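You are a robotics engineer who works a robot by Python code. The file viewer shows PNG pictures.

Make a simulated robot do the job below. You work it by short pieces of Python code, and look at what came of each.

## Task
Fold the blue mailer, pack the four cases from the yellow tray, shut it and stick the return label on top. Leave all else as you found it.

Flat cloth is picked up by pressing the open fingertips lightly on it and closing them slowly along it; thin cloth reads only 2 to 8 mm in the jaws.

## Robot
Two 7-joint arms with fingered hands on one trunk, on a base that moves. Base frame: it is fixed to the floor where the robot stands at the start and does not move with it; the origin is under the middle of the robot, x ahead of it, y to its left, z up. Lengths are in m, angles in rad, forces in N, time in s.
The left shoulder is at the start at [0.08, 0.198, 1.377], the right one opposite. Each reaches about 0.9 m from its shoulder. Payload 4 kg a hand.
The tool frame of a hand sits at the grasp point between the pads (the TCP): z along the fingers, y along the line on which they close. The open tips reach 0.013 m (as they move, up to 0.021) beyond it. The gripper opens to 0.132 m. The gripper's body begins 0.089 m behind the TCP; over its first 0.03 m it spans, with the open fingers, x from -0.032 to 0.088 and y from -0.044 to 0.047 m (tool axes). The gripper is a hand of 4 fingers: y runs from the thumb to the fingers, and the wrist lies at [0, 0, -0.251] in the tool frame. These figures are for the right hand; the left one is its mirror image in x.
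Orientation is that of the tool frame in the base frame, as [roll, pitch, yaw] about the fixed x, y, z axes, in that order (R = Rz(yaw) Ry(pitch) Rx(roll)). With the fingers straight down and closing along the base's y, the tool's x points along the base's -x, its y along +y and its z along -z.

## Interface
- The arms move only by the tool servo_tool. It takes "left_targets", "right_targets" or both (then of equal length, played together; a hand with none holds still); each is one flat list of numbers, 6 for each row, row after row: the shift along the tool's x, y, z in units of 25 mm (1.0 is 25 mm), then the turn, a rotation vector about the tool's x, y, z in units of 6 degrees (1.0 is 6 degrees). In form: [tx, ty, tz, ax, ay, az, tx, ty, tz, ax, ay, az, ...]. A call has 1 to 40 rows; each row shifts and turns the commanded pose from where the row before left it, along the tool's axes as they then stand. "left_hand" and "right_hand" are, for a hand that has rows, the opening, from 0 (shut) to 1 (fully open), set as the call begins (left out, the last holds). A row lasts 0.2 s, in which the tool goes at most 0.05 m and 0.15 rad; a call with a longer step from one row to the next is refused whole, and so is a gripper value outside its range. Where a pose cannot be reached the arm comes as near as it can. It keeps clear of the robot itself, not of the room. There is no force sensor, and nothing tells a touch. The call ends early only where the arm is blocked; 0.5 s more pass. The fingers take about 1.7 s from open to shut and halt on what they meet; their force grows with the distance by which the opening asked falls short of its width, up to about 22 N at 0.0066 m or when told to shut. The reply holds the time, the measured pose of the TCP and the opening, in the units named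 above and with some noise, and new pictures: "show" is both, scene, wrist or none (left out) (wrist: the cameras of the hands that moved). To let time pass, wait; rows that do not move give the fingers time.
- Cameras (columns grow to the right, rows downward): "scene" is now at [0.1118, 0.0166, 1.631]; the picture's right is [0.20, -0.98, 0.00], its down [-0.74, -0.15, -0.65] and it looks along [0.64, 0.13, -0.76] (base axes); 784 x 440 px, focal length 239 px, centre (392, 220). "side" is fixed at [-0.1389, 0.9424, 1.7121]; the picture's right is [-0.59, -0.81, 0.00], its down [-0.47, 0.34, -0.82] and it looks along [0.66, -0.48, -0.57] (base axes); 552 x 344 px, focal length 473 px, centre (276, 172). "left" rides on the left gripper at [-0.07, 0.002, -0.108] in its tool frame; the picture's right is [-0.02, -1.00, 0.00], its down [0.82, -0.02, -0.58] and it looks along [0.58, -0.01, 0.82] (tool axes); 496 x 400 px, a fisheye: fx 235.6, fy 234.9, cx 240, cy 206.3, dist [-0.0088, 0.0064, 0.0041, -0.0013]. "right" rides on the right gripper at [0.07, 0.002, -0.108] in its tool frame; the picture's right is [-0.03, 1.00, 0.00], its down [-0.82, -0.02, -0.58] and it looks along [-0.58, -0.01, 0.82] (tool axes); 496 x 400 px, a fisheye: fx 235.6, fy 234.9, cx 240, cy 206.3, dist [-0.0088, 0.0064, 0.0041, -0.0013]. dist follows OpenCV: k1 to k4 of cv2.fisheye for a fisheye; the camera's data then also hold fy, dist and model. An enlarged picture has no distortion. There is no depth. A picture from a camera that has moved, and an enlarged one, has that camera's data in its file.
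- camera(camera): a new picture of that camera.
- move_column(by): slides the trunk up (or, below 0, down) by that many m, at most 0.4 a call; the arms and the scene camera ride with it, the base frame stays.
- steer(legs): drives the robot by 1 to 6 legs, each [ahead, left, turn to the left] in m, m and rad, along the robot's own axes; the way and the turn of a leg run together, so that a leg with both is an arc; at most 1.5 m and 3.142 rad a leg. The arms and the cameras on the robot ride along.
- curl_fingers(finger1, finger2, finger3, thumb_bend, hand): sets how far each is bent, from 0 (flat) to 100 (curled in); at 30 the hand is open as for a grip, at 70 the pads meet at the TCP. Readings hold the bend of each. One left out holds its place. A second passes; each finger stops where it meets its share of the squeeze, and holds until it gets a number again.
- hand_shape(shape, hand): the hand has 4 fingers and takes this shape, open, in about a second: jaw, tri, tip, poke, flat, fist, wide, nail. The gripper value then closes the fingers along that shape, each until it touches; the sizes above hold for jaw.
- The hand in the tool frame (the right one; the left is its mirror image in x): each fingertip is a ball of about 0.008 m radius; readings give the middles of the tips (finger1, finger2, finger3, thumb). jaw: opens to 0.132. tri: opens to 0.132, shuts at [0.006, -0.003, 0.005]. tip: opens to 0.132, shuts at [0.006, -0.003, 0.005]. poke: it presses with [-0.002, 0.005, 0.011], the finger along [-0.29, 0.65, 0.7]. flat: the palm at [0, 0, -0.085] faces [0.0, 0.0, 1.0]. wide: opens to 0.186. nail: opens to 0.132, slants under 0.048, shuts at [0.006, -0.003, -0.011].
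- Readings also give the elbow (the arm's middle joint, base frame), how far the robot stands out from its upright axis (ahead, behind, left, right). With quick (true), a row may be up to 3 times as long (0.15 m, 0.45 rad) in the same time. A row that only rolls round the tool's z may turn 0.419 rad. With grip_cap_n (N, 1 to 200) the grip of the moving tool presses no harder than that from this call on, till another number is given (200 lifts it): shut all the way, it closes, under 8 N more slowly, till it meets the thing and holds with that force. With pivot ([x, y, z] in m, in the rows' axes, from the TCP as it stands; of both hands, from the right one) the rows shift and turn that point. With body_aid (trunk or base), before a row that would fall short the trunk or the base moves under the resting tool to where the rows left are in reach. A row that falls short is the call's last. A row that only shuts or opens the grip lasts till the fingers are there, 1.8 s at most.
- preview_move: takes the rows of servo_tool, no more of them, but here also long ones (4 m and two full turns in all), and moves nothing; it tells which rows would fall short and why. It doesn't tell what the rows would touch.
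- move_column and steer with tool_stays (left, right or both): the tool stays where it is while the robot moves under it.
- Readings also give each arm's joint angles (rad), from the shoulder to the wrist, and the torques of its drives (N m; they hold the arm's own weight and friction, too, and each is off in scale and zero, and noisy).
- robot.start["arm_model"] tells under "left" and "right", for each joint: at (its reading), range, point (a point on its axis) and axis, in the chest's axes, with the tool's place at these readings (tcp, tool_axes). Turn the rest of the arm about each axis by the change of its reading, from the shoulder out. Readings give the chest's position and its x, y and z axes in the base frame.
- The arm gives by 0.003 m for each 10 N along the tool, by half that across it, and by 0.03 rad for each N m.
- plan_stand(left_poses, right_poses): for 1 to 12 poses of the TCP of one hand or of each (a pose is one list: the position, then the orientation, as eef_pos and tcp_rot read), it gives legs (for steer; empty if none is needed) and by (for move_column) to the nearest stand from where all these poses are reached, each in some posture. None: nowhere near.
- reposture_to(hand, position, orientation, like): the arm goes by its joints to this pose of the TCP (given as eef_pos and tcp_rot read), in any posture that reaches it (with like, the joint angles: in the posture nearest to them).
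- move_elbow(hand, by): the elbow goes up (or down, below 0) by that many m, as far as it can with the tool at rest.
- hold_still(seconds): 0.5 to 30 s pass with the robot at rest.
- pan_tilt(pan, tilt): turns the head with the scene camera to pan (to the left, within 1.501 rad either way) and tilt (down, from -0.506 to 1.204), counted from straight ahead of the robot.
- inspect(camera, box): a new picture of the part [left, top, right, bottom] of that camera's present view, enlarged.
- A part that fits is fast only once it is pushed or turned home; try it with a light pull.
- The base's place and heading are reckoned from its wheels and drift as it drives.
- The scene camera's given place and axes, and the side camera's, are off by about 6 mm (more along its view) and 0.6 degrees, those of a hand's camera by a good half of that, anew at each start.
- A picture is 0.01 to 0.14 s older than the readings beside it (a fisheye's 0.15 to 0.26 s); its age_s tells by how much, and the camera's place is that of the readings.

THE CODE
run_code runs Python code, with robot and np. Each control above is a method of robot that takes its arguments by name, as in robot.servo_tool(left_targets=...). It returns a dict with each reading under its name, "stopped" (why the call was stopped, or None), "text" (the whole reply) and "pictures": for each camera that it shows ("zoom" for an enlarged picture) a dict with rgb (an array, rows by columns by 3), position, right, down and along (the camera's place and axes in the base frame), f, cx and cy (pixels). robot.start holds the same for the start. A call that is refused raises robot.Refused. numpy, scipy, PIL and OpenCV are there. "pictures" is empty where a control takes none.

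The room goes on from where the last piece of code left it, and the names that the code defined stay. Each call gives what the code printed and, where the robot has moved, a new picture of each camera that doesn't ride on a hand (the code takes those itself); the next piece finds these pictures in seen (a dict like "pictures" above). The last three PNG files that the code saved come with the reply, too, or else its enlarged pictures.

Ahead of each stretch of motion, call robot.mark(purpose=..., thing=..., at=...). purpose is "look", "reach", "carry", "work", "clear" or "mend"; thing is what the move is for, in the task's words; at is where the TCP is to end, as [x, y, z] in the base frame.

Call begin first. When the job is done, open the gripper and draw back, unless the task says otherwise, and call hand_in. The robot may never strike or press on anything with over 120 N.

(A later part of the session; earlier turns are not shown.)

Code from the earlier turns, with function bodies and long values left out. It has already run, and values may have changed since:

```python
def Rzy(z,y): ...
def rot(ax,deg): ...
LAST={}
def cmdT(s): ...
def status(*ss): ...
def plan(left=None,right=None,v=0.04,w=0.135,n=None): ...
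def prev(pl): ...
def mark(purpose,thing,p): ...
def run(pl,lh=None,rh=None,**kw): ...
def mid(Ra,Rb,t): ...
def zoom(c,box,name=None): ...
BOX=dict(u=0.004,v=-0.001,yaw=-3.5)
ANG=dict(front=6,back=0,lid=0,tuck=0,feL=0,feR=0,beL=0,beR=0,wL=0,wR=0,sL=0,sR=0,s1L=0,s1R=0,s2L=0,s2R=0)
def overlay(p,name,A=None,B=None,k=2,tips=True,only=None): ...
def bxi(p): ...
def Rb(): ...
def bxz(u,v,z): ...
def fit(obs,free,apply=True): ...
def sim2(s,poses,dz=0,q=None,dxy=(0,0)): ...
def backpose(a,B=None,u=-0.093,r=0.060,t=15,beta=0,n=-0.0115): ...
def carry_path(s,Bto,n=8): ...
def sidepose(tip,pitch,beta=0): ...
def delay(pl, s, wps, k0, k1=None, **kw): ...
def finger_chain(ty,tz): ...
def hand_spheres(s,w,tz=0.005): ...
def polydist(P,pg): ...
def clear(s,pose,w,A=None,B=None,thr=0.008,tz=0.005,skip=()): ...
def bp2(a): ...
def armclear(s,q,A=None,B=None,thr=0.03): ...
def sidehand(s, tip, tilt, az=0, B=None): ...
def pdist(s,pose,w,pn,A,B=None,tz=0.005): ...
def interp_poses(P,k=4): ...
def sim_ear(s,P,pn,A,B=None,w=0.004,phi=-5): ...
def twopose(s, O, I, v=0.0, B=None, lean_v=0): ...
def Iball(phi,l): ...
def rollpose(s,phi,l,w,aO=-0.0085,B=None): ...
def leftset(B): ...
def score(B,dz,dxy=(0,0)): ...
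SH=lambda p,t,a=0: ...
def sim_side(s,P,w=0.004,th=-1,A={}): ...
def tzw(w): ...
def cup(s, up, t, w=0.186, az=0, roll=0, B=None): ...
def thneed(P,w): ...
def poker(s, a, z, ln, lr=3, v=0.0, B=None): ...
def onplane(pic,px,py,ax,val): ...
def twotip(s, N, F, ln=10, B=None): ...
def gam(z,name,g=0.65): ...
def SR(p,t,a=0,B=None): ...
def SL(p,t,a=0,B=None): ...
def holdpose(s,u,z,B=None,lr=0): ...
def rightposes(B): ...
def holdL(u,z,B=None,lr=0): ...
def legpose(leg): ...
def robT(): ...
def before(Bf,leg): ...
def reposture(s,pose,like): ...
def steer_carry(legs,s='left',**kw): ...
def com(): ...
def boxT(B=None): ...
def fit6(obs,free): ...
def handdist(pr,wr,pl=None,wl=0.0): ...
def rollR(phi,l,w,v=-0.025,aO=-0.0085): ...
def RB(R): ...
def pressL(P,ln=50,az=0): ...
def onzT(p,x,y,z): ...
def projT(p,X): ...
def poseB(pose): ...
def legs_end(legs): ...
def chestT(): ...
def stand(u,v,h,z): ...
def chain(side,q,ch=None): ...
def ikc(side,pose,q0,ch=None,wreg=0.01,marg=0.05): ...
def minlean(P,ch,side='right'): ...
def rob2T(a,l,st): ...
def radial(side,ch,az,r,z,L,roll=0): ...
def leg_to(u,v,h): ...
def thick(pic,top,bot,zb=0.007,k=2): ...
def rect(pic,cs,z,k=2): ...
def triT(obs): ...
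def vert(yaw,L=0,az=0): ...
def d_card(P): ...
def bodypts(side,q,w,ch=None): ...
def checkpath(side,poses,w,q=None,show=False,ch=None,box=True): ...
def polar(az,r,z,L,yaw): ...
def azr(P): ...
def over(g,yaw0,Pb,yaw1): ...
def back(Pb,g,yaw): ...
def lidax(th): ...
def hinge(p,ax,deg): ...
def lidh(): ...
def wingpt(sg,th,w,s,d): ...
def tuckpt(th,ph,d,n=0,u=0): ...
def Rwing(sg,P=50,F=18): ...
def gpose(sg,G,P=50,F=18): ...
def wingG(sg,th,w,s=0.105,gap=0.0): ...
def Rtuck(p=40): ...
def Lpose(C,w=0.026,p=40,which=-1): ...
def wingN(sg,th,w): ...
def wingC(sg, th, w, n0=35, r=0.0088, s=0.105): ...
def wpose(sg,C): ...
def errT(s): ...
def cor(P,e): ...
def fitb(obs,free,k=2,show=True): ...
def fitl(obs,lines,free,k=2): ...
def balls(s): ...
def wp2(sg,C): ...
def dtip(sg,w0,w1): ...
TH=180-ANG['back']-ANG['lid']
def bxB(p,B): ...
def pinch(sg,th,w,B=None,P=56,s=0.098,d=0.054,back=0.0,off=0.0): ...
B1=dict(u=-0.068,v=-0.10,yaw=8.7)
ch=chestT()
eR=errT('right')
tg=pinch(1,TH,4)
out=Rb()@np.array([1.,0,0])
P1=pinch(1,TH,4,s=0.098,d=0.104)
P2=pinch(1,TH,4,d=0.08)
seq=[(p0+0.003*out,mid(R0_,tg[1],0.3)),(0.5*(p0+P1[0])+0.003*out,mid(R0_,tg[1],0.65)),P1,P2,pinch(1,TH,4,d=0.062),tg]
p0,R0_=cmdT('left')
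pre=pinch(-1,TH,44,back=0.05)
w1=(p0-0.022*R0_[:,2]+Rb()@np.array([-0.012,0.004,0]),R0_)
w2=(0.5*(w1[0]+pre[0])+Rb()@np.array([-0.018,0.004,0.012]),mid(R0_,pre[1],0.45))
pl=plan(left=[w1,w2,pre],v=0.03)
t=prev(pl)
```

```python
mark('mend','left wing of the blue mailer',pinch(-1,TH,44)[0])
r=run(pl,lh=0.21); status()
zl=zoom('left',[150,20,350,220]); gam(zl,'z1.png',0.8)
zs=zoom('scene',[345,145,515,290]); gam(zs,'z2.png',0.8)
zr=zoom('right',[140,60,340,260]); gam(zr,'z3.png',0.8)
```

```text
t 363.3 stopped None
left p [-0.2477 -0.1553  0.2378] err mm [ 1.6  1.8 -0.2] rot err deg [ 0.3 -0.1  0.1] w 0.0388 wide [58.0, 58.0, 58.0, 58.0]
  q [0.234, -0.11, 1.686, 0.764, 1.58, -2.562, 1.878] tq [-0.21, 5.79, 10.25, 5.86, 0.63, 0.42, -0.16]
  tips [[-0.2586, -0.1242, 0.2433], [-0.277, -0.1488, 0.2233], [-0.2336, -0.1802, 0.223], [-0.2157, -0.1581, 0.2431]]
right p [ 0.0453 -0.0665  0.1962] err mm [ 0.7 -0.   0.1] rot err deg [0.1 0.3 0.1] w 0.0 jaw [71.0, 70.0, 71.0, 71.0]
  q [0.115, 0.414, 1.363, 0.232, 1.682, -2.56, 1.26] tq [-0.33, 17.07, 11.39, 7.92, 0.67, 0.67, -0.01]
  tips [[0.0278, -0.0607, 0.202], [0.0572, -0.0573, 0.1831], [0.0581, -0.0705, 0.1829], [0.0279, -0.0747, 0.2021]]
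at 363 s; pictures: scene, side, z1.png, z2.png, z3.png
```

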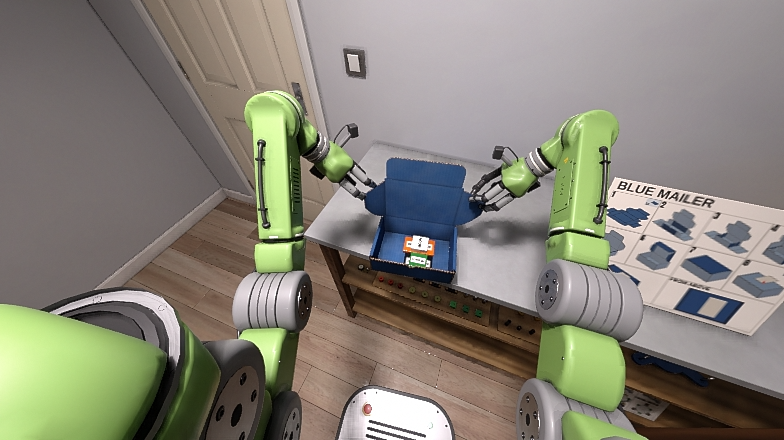

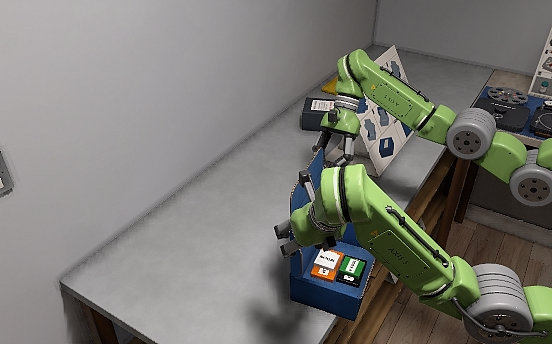

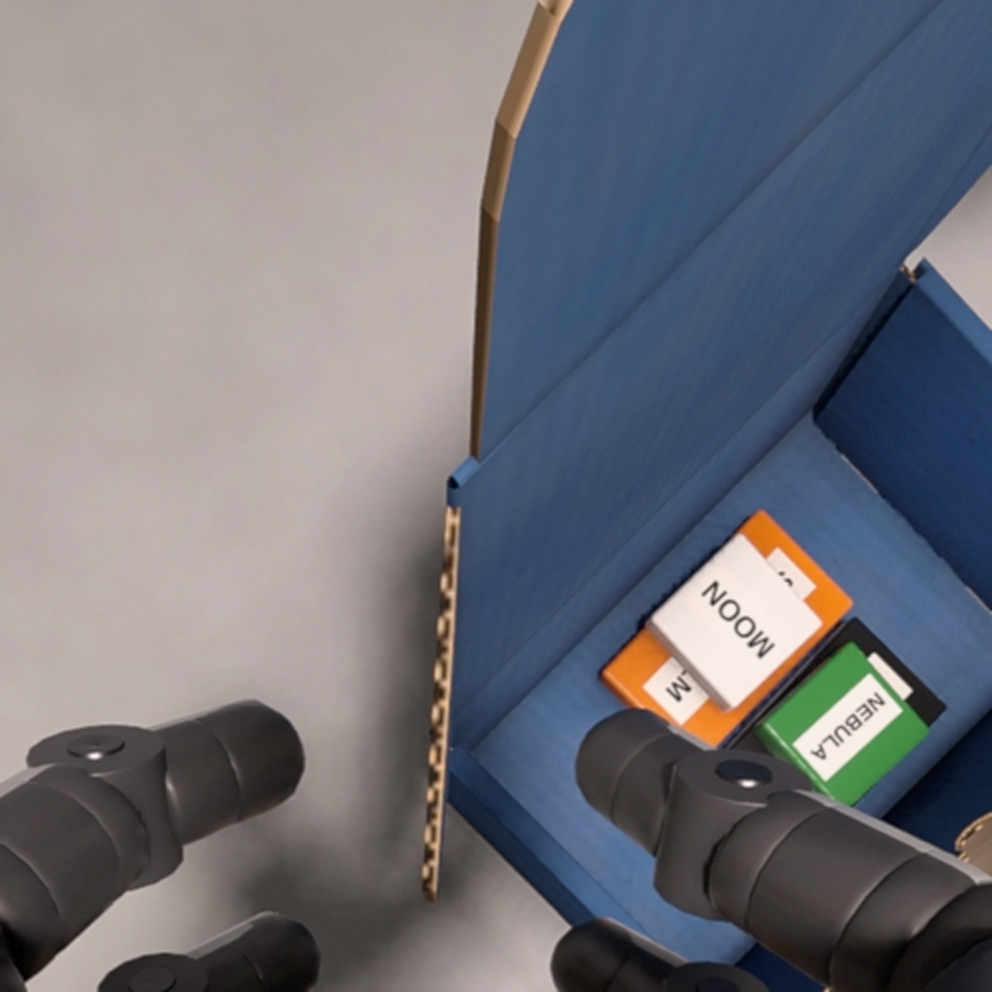

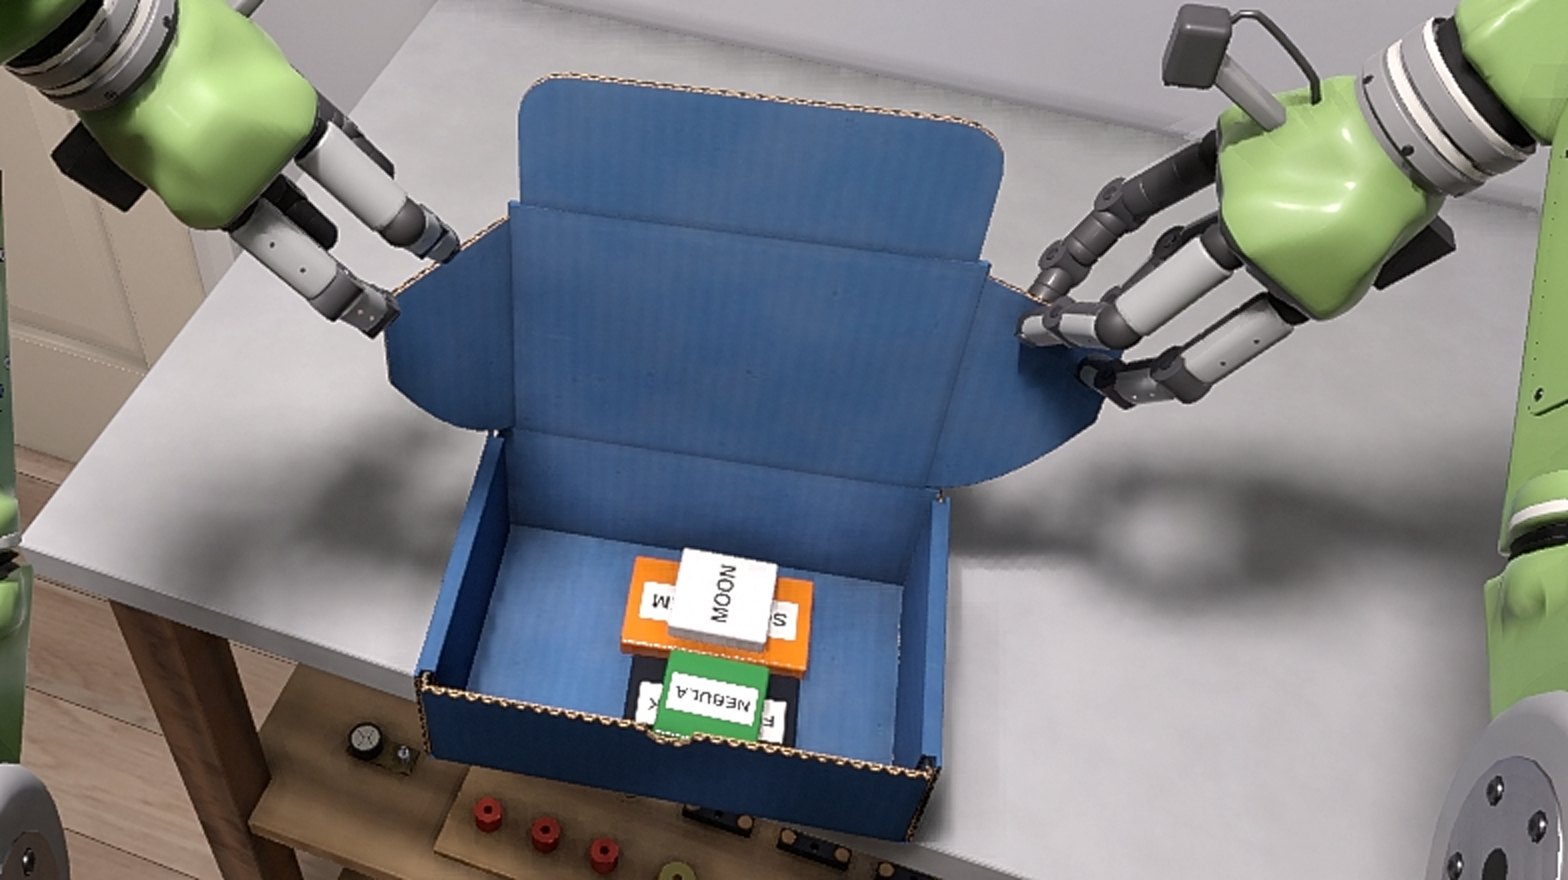

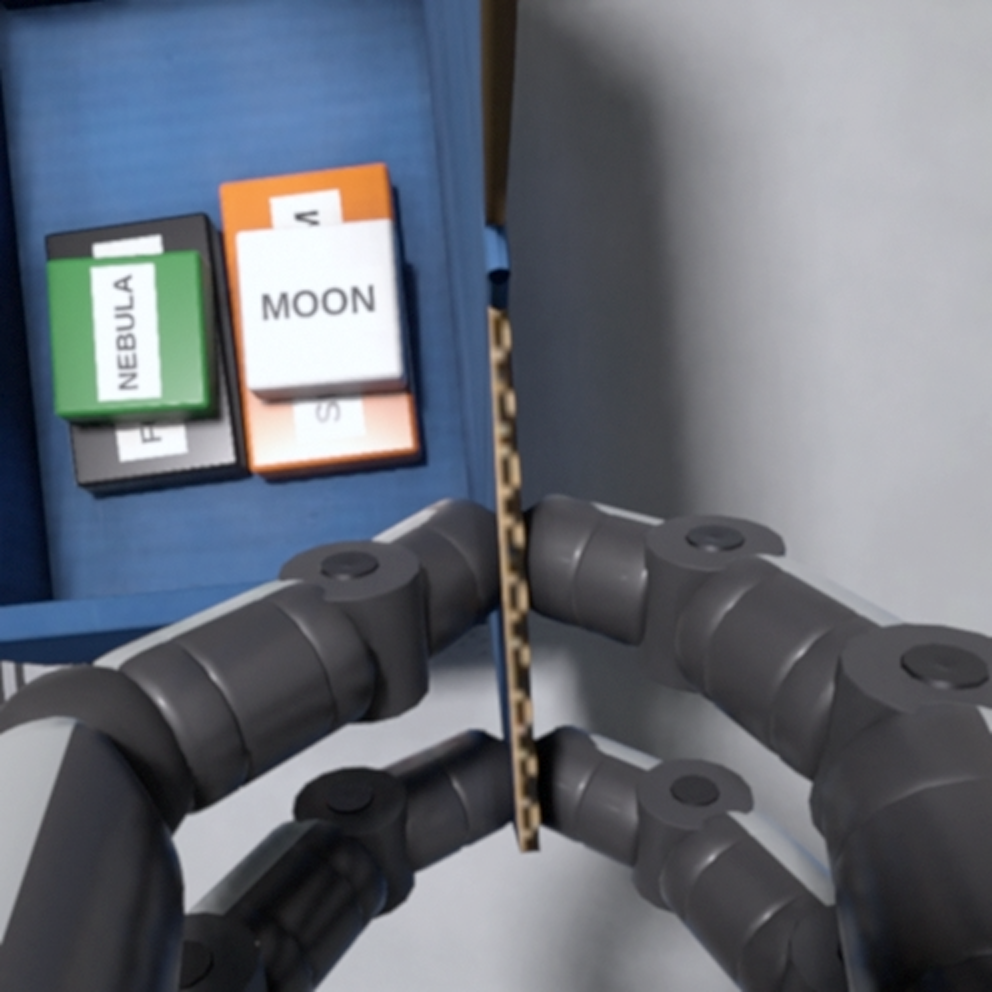

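```python
eL=errT('left')
pl={'left':[cor(pinch(-1,TH,42,back=b),eL*0.8) for b in (0.032,0.014,0.0)]}
r=run(pl)
r=run({'left':[cmdT('left')]},lh=0.0,grip_cap_n=16); status()
zl=zoom('left',[150,60,350,260]); gam(zl,'z1.png',0.8)
ANG['wL']=42
zs=zoom('scene',[345,145,515,290]); overlay(zs,'o3.png',k=2)
```

```text
t 366.5 stopped None
left p [-0.2334 -0.1352  0.1959] err mm [ 1.3  0.7 -0.6] rot err deg [0.2 0.1 0.2] w 0.0002 wide [71.0, 70.0, 71.0, 70.0]
  q [0.188, -0.094, 1.525, 0.841, 1.463, -2.433, 1.747] tq [-0.19, 6.57, 10.76, 5.66, 0.65, 0.29, -0.11]
  tips [[-0.2273, -0.1161, 0.2012], [-0.2471, -0.1398, 0.1817], [-0.2368, -0.1482, 0.1821], [-0.2162, -0.1255, 0.2012]]
right p [ 0.0453 -0.0665  0.1962] err mm [ 0.7 -0.   0.1] rot err deg [0.1 0.3 0.1] w 0.0 jaw [71.0, 70.0, 71.0, 71.0]
  q [0.115, 0.414, 1.365, 0.23, 1.682, -2.56, 1.26] tq [-0.43, 17.07, 11.79, 7.84, 0.71, 0.68, -0.05]
  tips [[0.0278, -0.0607, 0.202], [0.0572, -0.0573, 0.1831], [0.0581, -0.0705, 0.1829], [0.0279, -0.0747, 0.2021]]
at 366 s; pictures: scene, side, z1.png, o3.png
```

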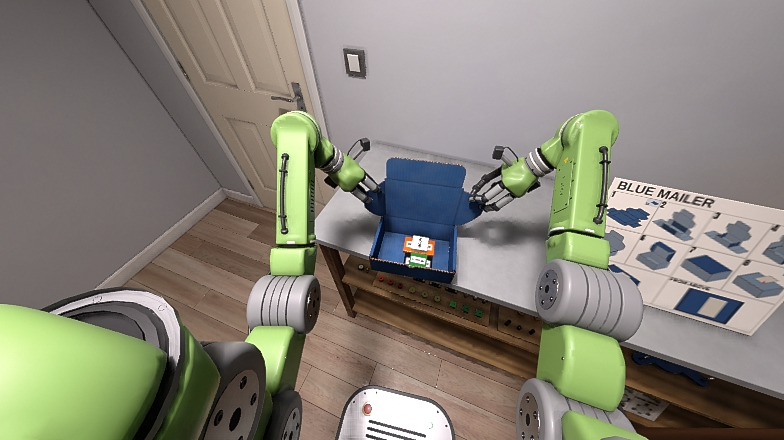

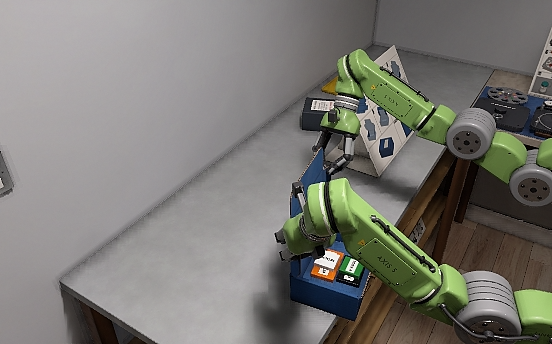

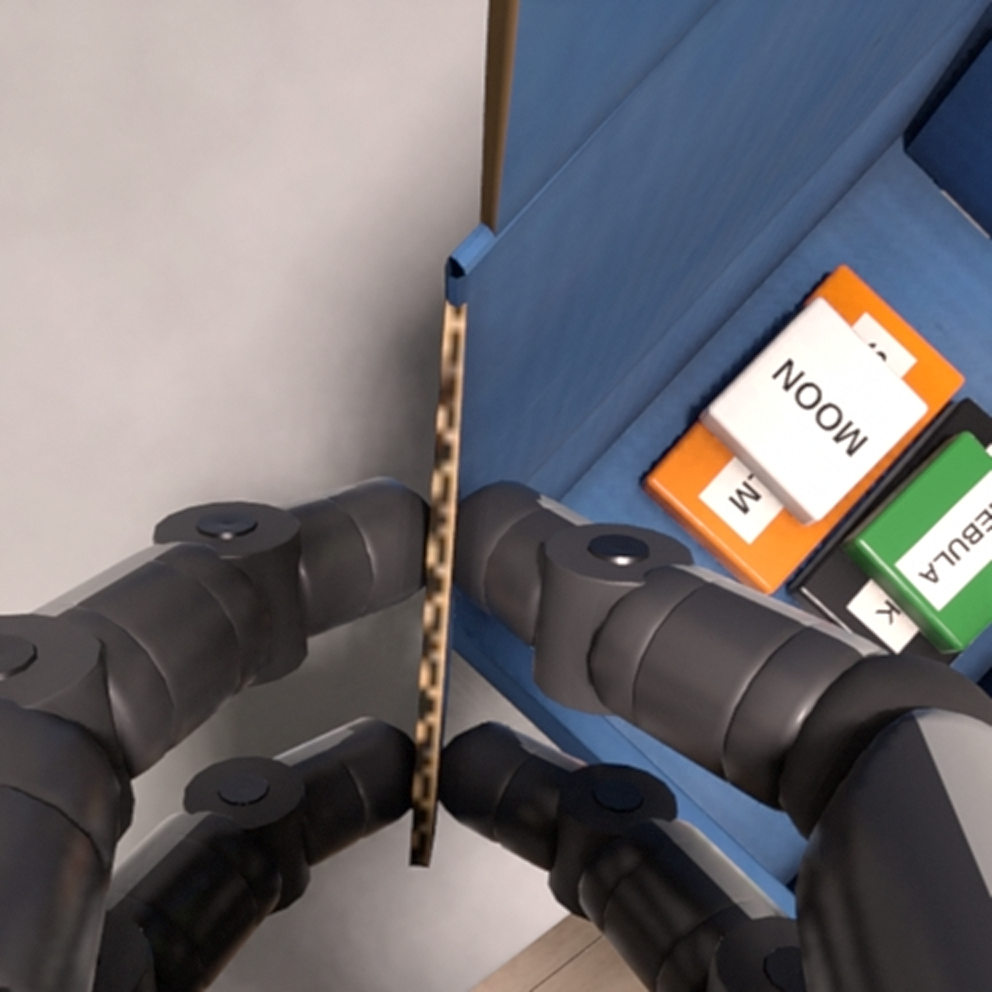

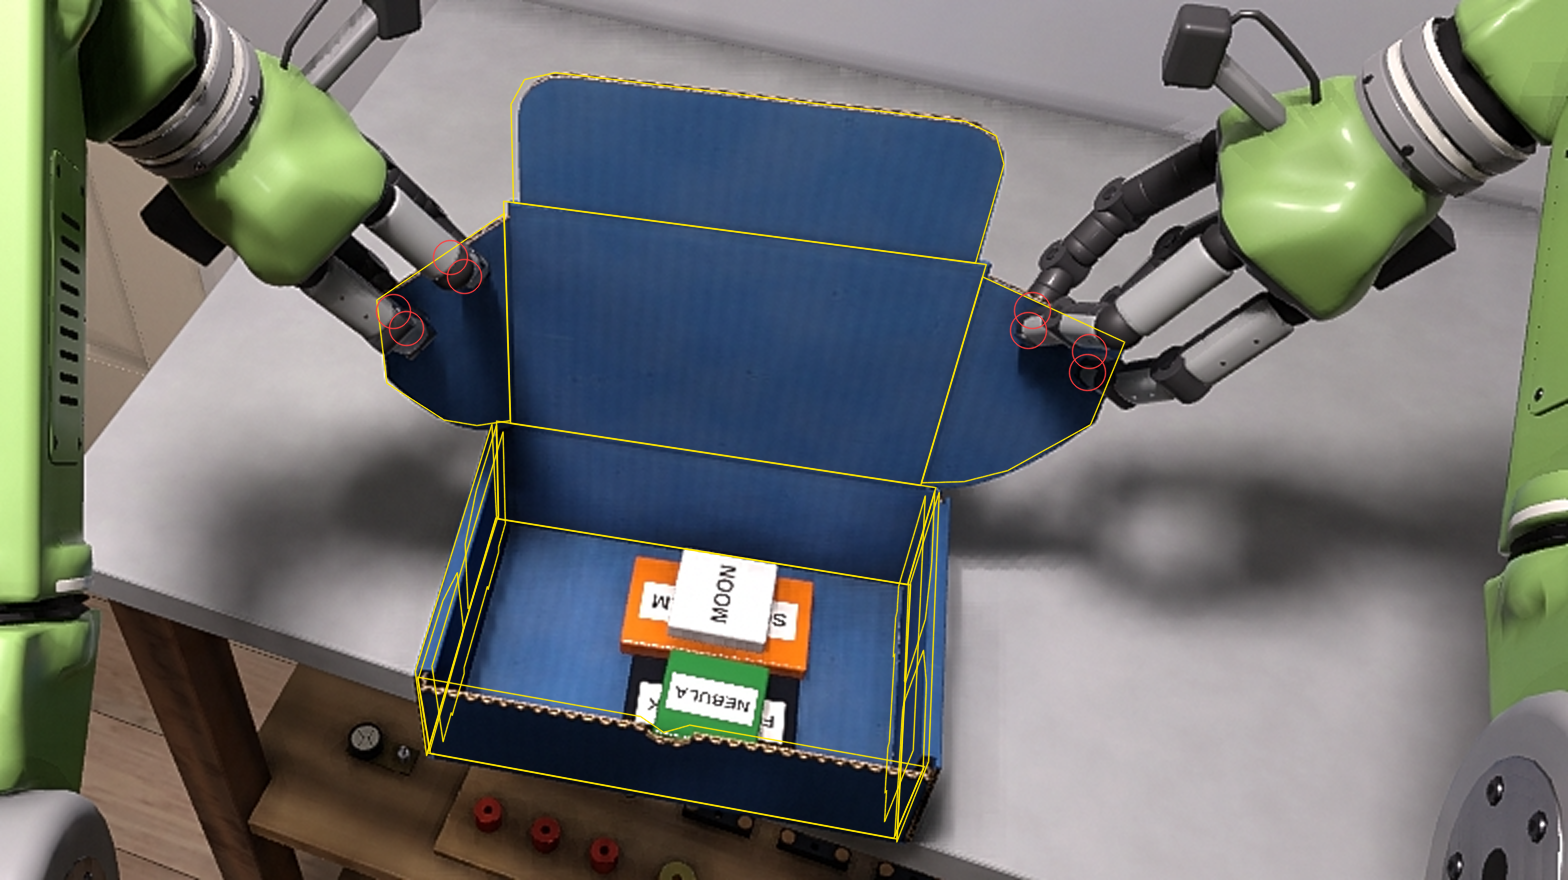

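```python
B0=dict(BOX); n=14
def Bt(t): return {k:B0[k]+(B1[k]-B0[k])*t for k in B0}
oR=cmdT('right')[0]-pinch(1,TH,4)[0]; oL=cmdT('left')[0]-pinch(-1,TH,42)[0]; print(oR,oL)
ts=[(i+1)/n for i in range(n)]
sm=lambda t: 0.5*t+0.5*(3*t*t-2*t**3)
pl={'right':[cor(pinch(1,TH,4+93*t,Bt(sm(t))),-oR) for t in ts],'left':[cor(pinch(-1,TH,42+55*t,Bt(sm(t))),-oL) for t in ts]}
t=prev(pl); print(t[:300])
mark('work','lid wings of the blue mailer',pl['right'][-1][0])
if t.startswith('every'):
    r=run(pl); status()
    BOX.update(B1); ANG['wL']=ANG['wR']=97
    zr=zoom('right',[90,20,390,320]); overlay(zr,'ovr.png',k=2)
    zl=zoom('left',[100,20,400,320]); overlay(zl,'ovl.png',k=2)
    zs=zoom('scene',[355,125,525,280]); overlay(zs,'o3.png',k=2)
```

```text
[ 0.0002 -0.0001  0.    ] [-0.0013 -0.0014  0.0002]
every row is in reach
left fingertips at the last pose, as now bent (base frame): [[0.49, 0.491, 1.058], [0.465, 0.473, 1.038], [0.474, 0.462, 1.038], [0.498, 0.48, 1.058]]
right fingertips at the last pose, as now bent (base frame): [[0.601, 0.299, 1.057], [0.574, 0.286, 1.038], [0.568, 0.298, 1.03
t 370.1 stopped None
left p [-0.1733 -0.0765  0.1979] err mm [2.5 1.  1.3] rot err deg [ 0.1  0.  -0. ] w 0.0002 wide [71.0, 70.0, 71.0, 69.0]
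  q [-0.267, 0.009, 1.388, 0.915, 0.555, -2.189, 2.625] tq [-0.47, 7.82, 11.27, 6.41, -0.2, 0.4, -0.05]
  tips [[-0.1839, -0.0608, 0.2038], [-0.1775, -0.0905, 0.1838], [-0.1656, -0.0865, 0.1842], [-0.1713, -0.0569, 0.2031]]
right p [ 0.028  -0.0462  0.1973] err mm [ 1.4 -0.8  0.8] rot err deg [-0.   0.   0.3] w 0.0002 jaw [71.0, 70.0, 72.0, 71.0]
  q [-0.271, -0.084, 1.656, 0.621, 0.459, -2.016, 2.553] tq [-0.31, 13.41, 11.51, 7.77, -0.14, 0.51, 0.05]
  tips [[0.0339, -0.0286, 0.204], [0.0368, -0.0587, 0.1844], [0.0236, -0.059, 0.1842], [0.0202, -0.0282, 0.2031]]
at 370 s; pictures: scene, side, ovr.png, ovl.png, o3.png
```

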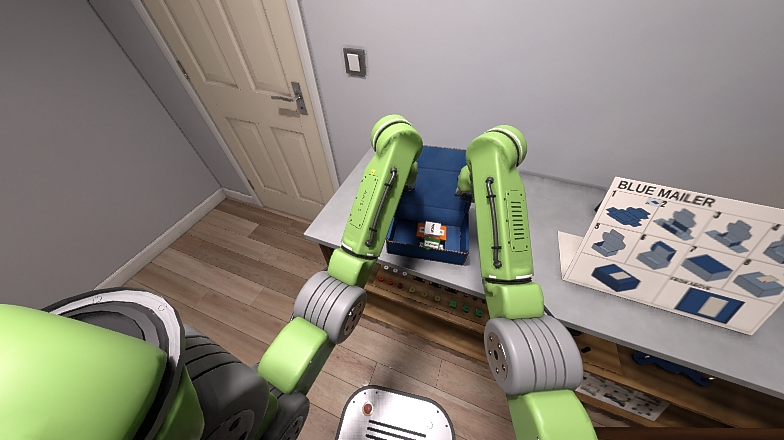

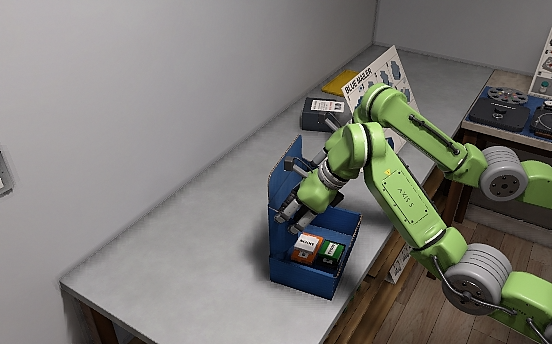

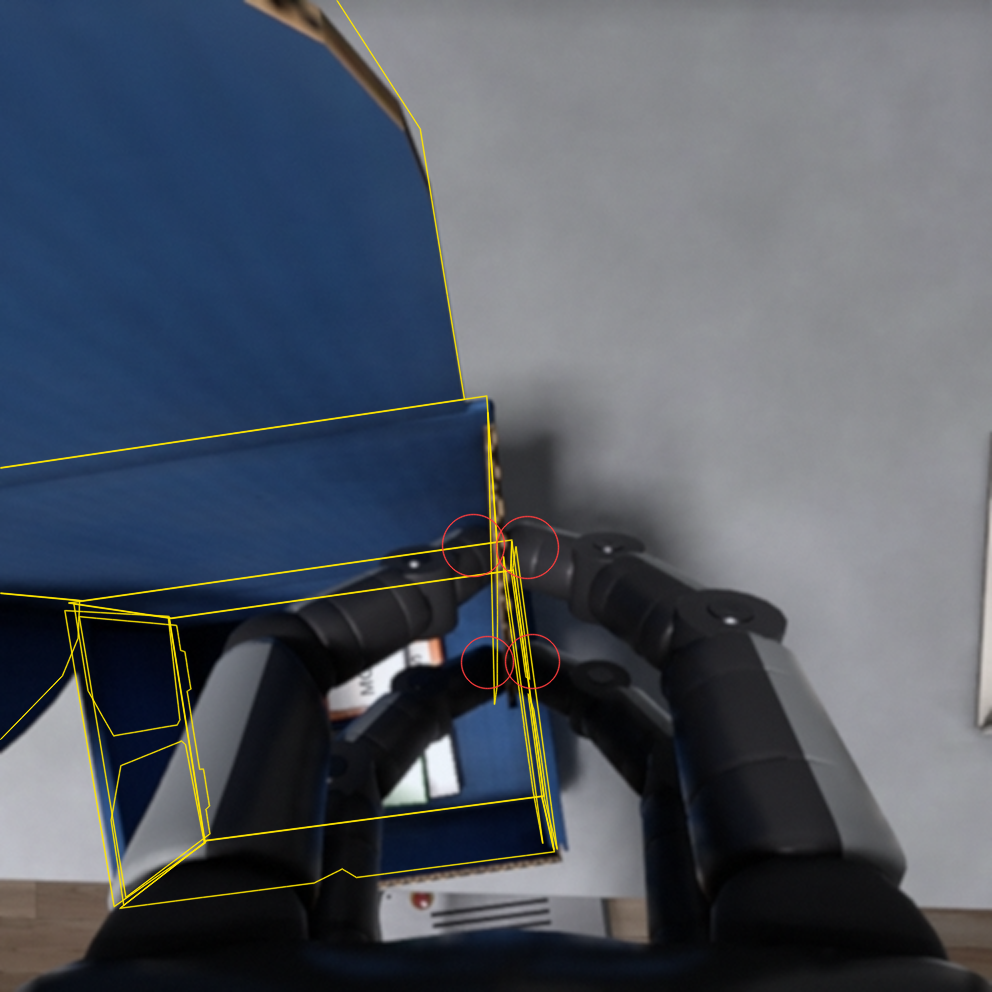

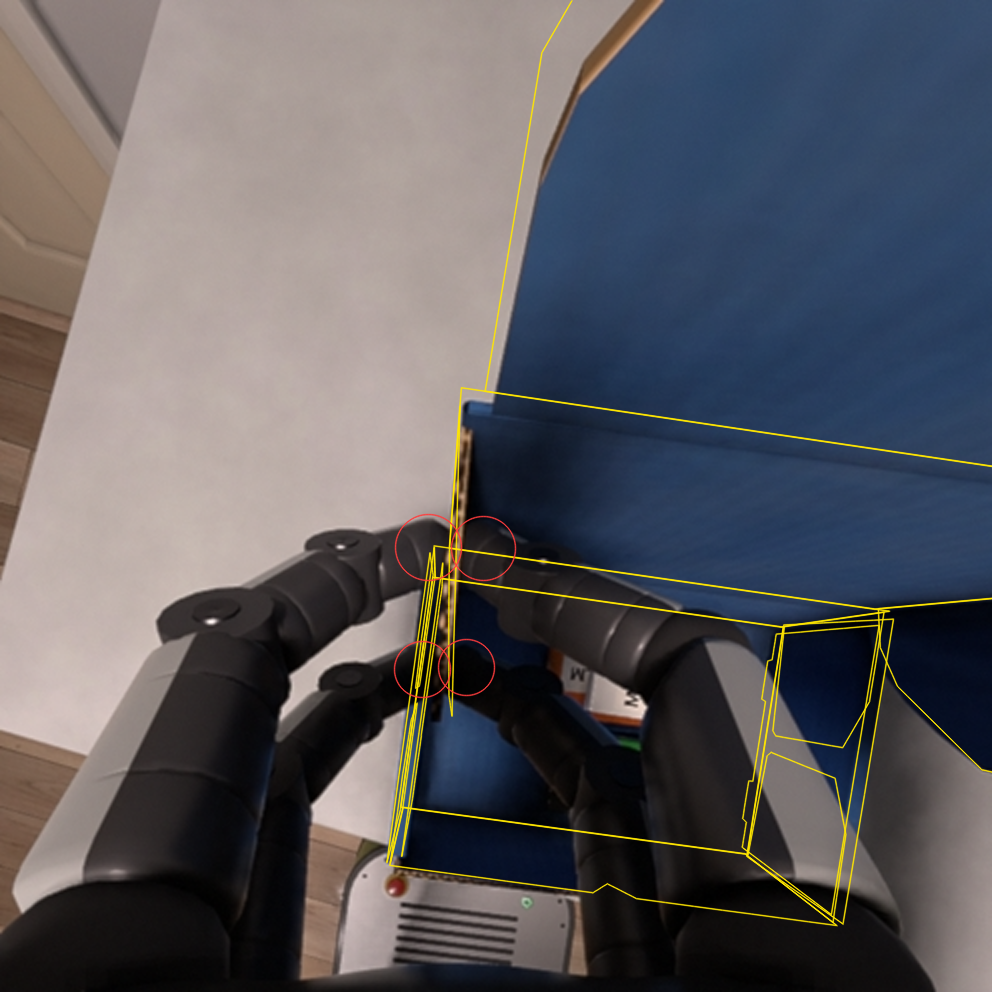

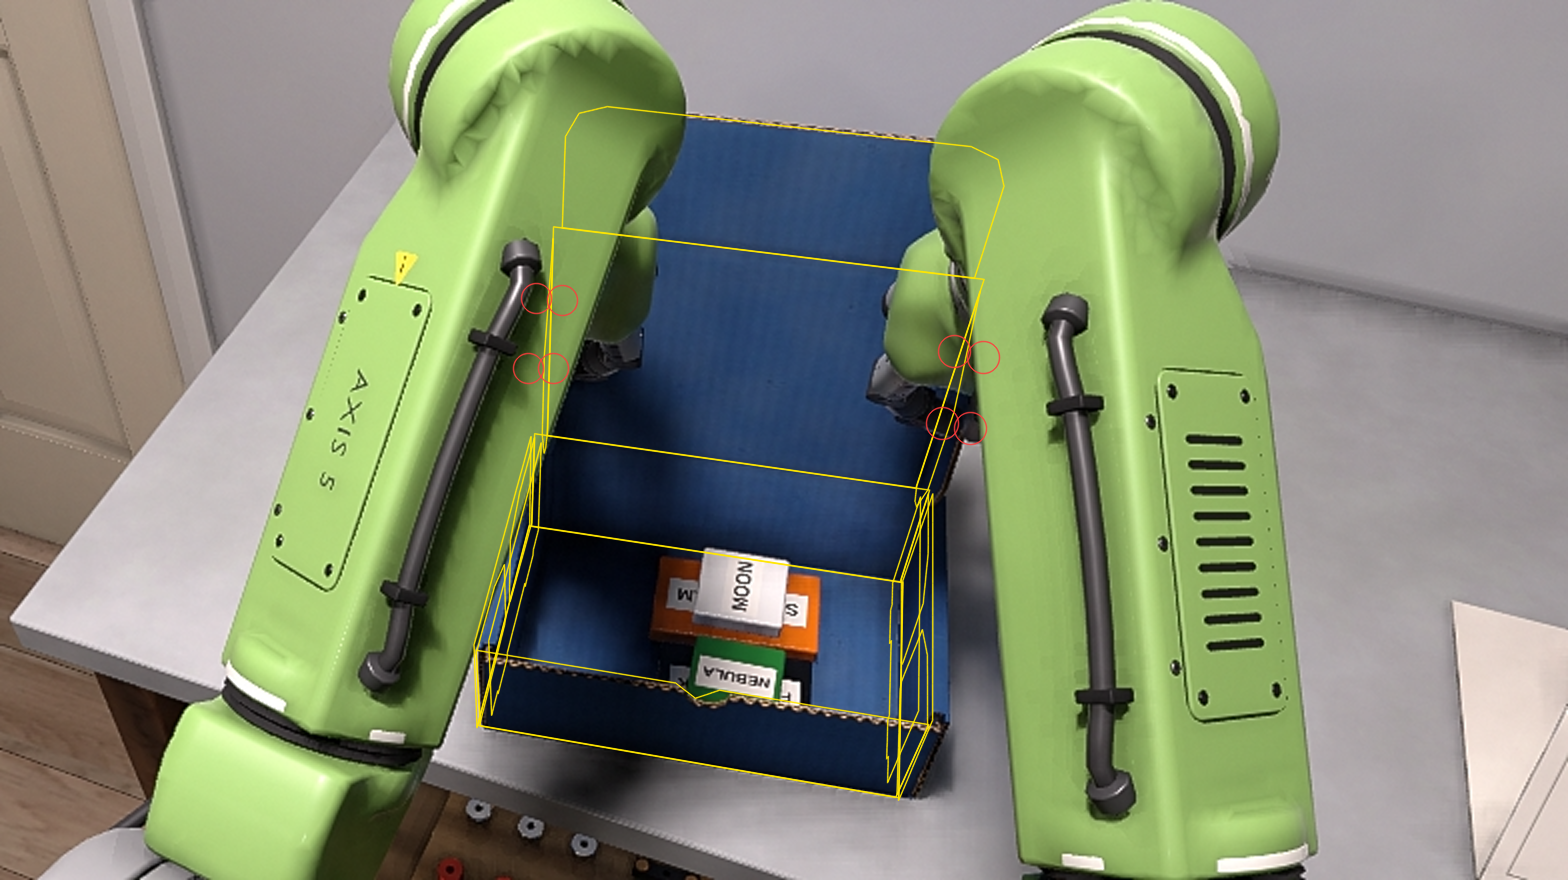

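```python
zs=zoom('scene',[440,180,490,255]); gam(zs,'z1.png',0.6)
zr=zoom('right',[200,150,290,290]); gam(zr,'z2.png',0.5)
zl=zoom('left',[190,150,280,290]); gam(zl,'z3.png',0.5)
print([np.round(b,4) for b in balls('right')],[np.round(b,4) for b in balls('left')])
```

```text
[array([0.1115, 0.0551, 0.196 ]), array([0.1098, 0.025 , 0.1764]), array([0.0967, 0.0267, 0.1762]), array([0.098 , 0.0576, 0.1951])] [array([-0.1087,  0.0563,  0.1958]), array([-0.1068,  0.0259,  0.1758]), array([-0.0945,  0.0281,  0.1762]), array([-0.0956,  0.0583,  0.1951])]
at 370 s; pictures: z1.png, z2.png, z3.png
```

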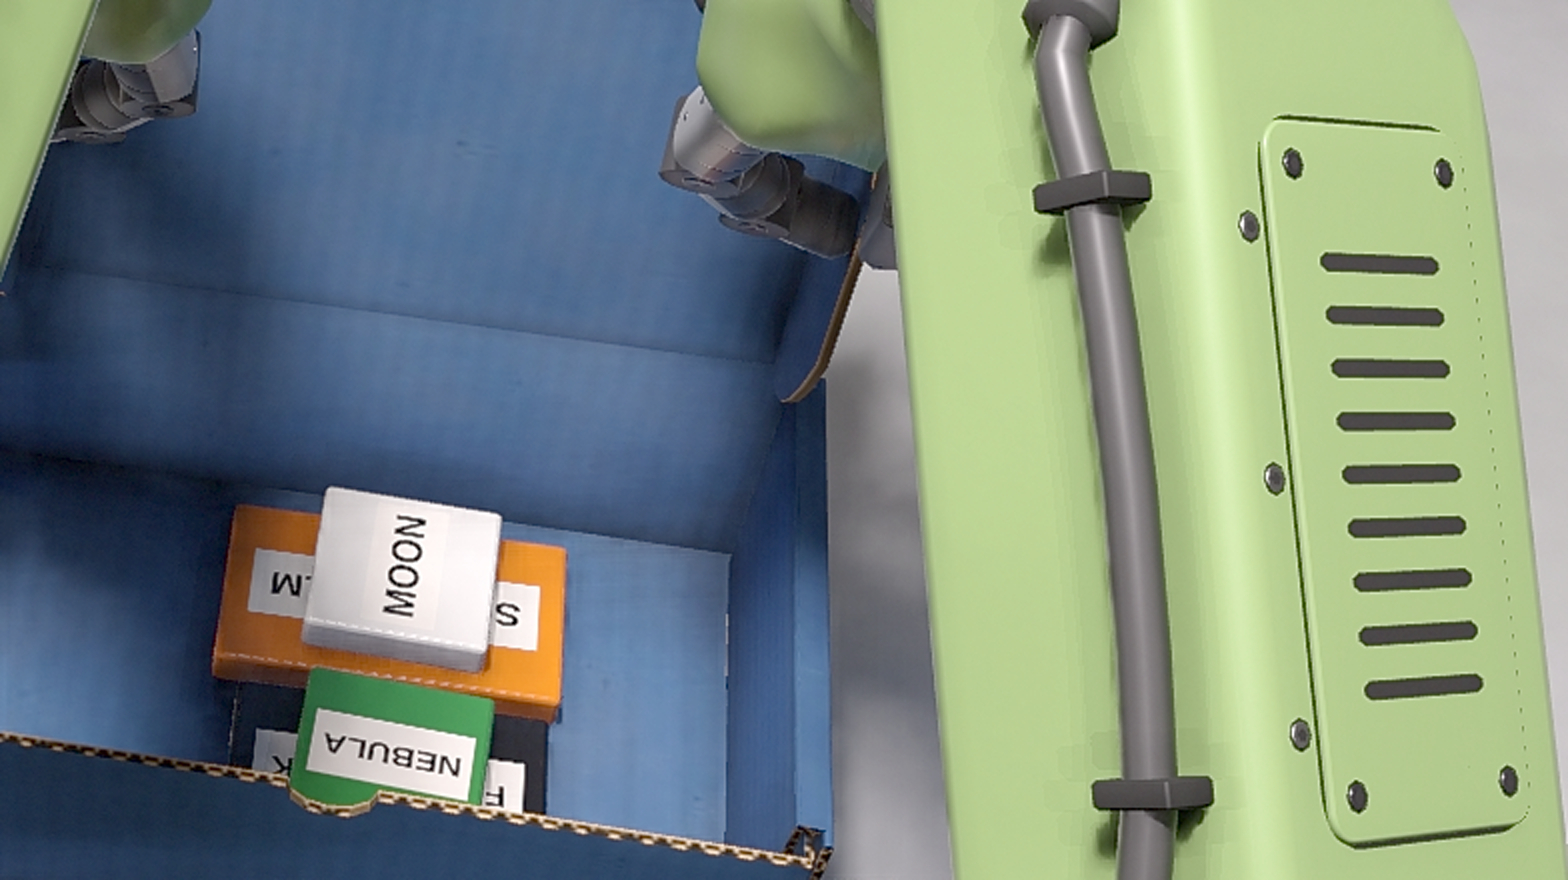

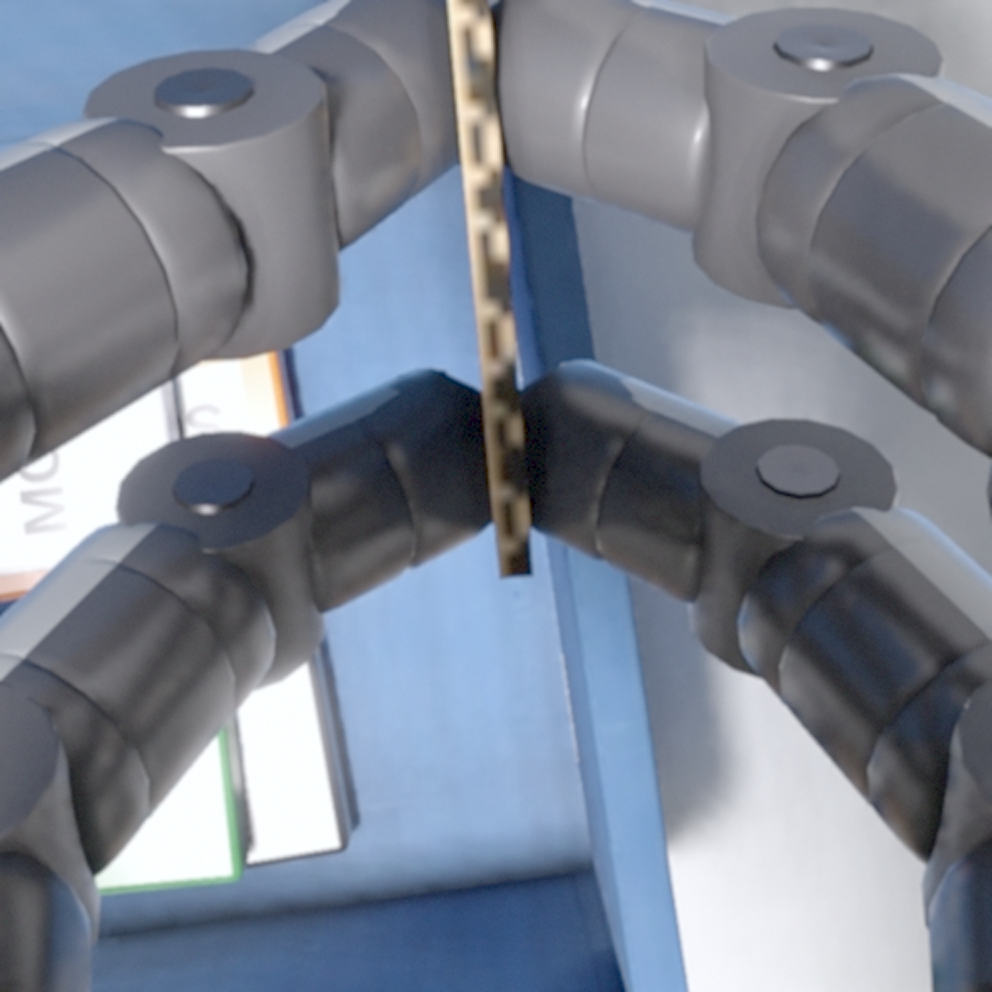

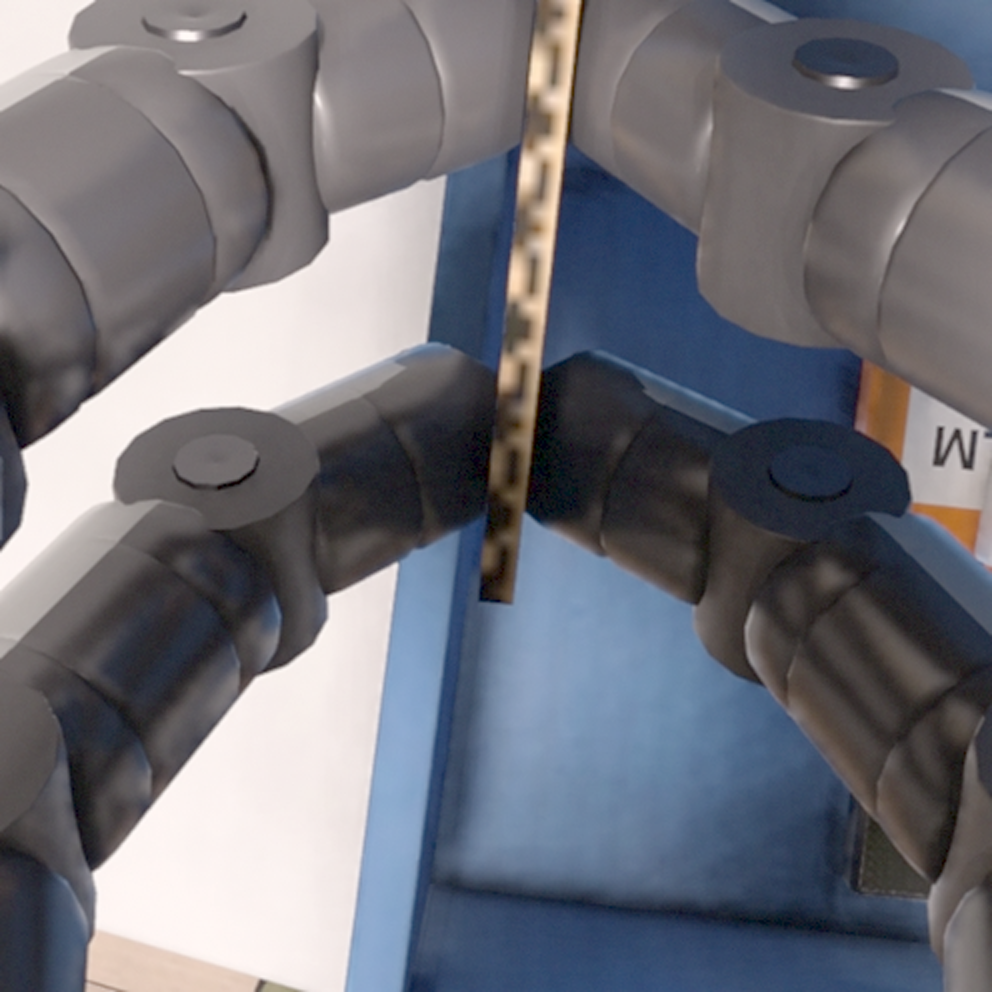

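```python
ths=[85,78,71,64,58,52,47]
pl={'right':[cor(pinch(1,th,97),-oR) for th in ths],'left':[cor(pinch(-1,th,97),-oL) for th in ths]}
pl2={'right':pl['right']+[cor(pinch(1,th,96),-oR) for th in (42,38)],'left':pl['left']+[cor(pinch(-1,th,96),-oL) for th in (42,38)]}
t=prev(pl2); print(t[:400])
mark('work','lid of the blue mailer',pl2['right'][-1][0])
if t.startswith('every'):
    r=run(pl); status()
    ANG['lid']=180-ANG['back']-47; ANG['wL']=ANG['wR']=95
    zr=zoom('right',[130,120,350,340]); gam(zr,'z1.png',0.55)
    zd=zoom('side',[240,170,380,310]); overlay(zd,'ovl.png',k=2)
    zs=zoom('scene',[355,165,525,300]); overlay(zs,'o3.png',k=2)
```

```text
every row is in reach
left fingertips at the last pose, as now bent (base frame): [[0.417, 0.448, 0.993], [0.415, 0.445, 0.957], [0.423, 0.435, 0.958], [0.424, 0.437, 0.994]]
right fingertips at the last pose, as now bent (base frame): [[0.527, 0.256, 0.992], [0.524, 0.256, 0.956], [0.518, 0.268, 0.957], [0.522, 0.268, 0.993]]
t 372.4 stopped None
left p [-0.1641 -0.1428  0.1388] err mm [1.7 0.5 1.2] rot err deg [-0.2  0.2 -0.1] w 0.0002 wide [71.0, 70.0, 71.0, 69.0]
  q [-0.438, -0.691, 0.932, 1.745, -0.457, -0.946, 2.56] tq [0.47, 0.68, 6.84, 5.87, -0.34, 0.11, 0.06]
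  tips [[-0.1733, -0.1357, 0.1549], [-0.1703, -0.1436, 0.1195], [-0.1583, -0.1405, 0.1212], [-0.1607, -0.1319, 0.1557]]
right p [ 0.0375 -0.1126  0.1387] err mm [ 0.7 -1.4  1.3] rot err deg [-0.1 -0.2 -0. ] w 0.0002 jaw [71.0, 70.0, 72.0, 71.0]
  q [-0.452, -0.86, 1.19, 1.56, -0.56, -0.881, 2.651] tq [-0.2, 5.86, 10.31, 9.47, -0.68, 0.66, 0.12]
  tips [[0.0448, -0.1041, 0.1549], [0.0443, -0.1126, 0.1199], [0.0311, -0.1132, 0.1209], [0.031, -0.1036, 0.1559]]
at 372 s; pictures: scene, side, z1.png, ovl.png, o3.png
```

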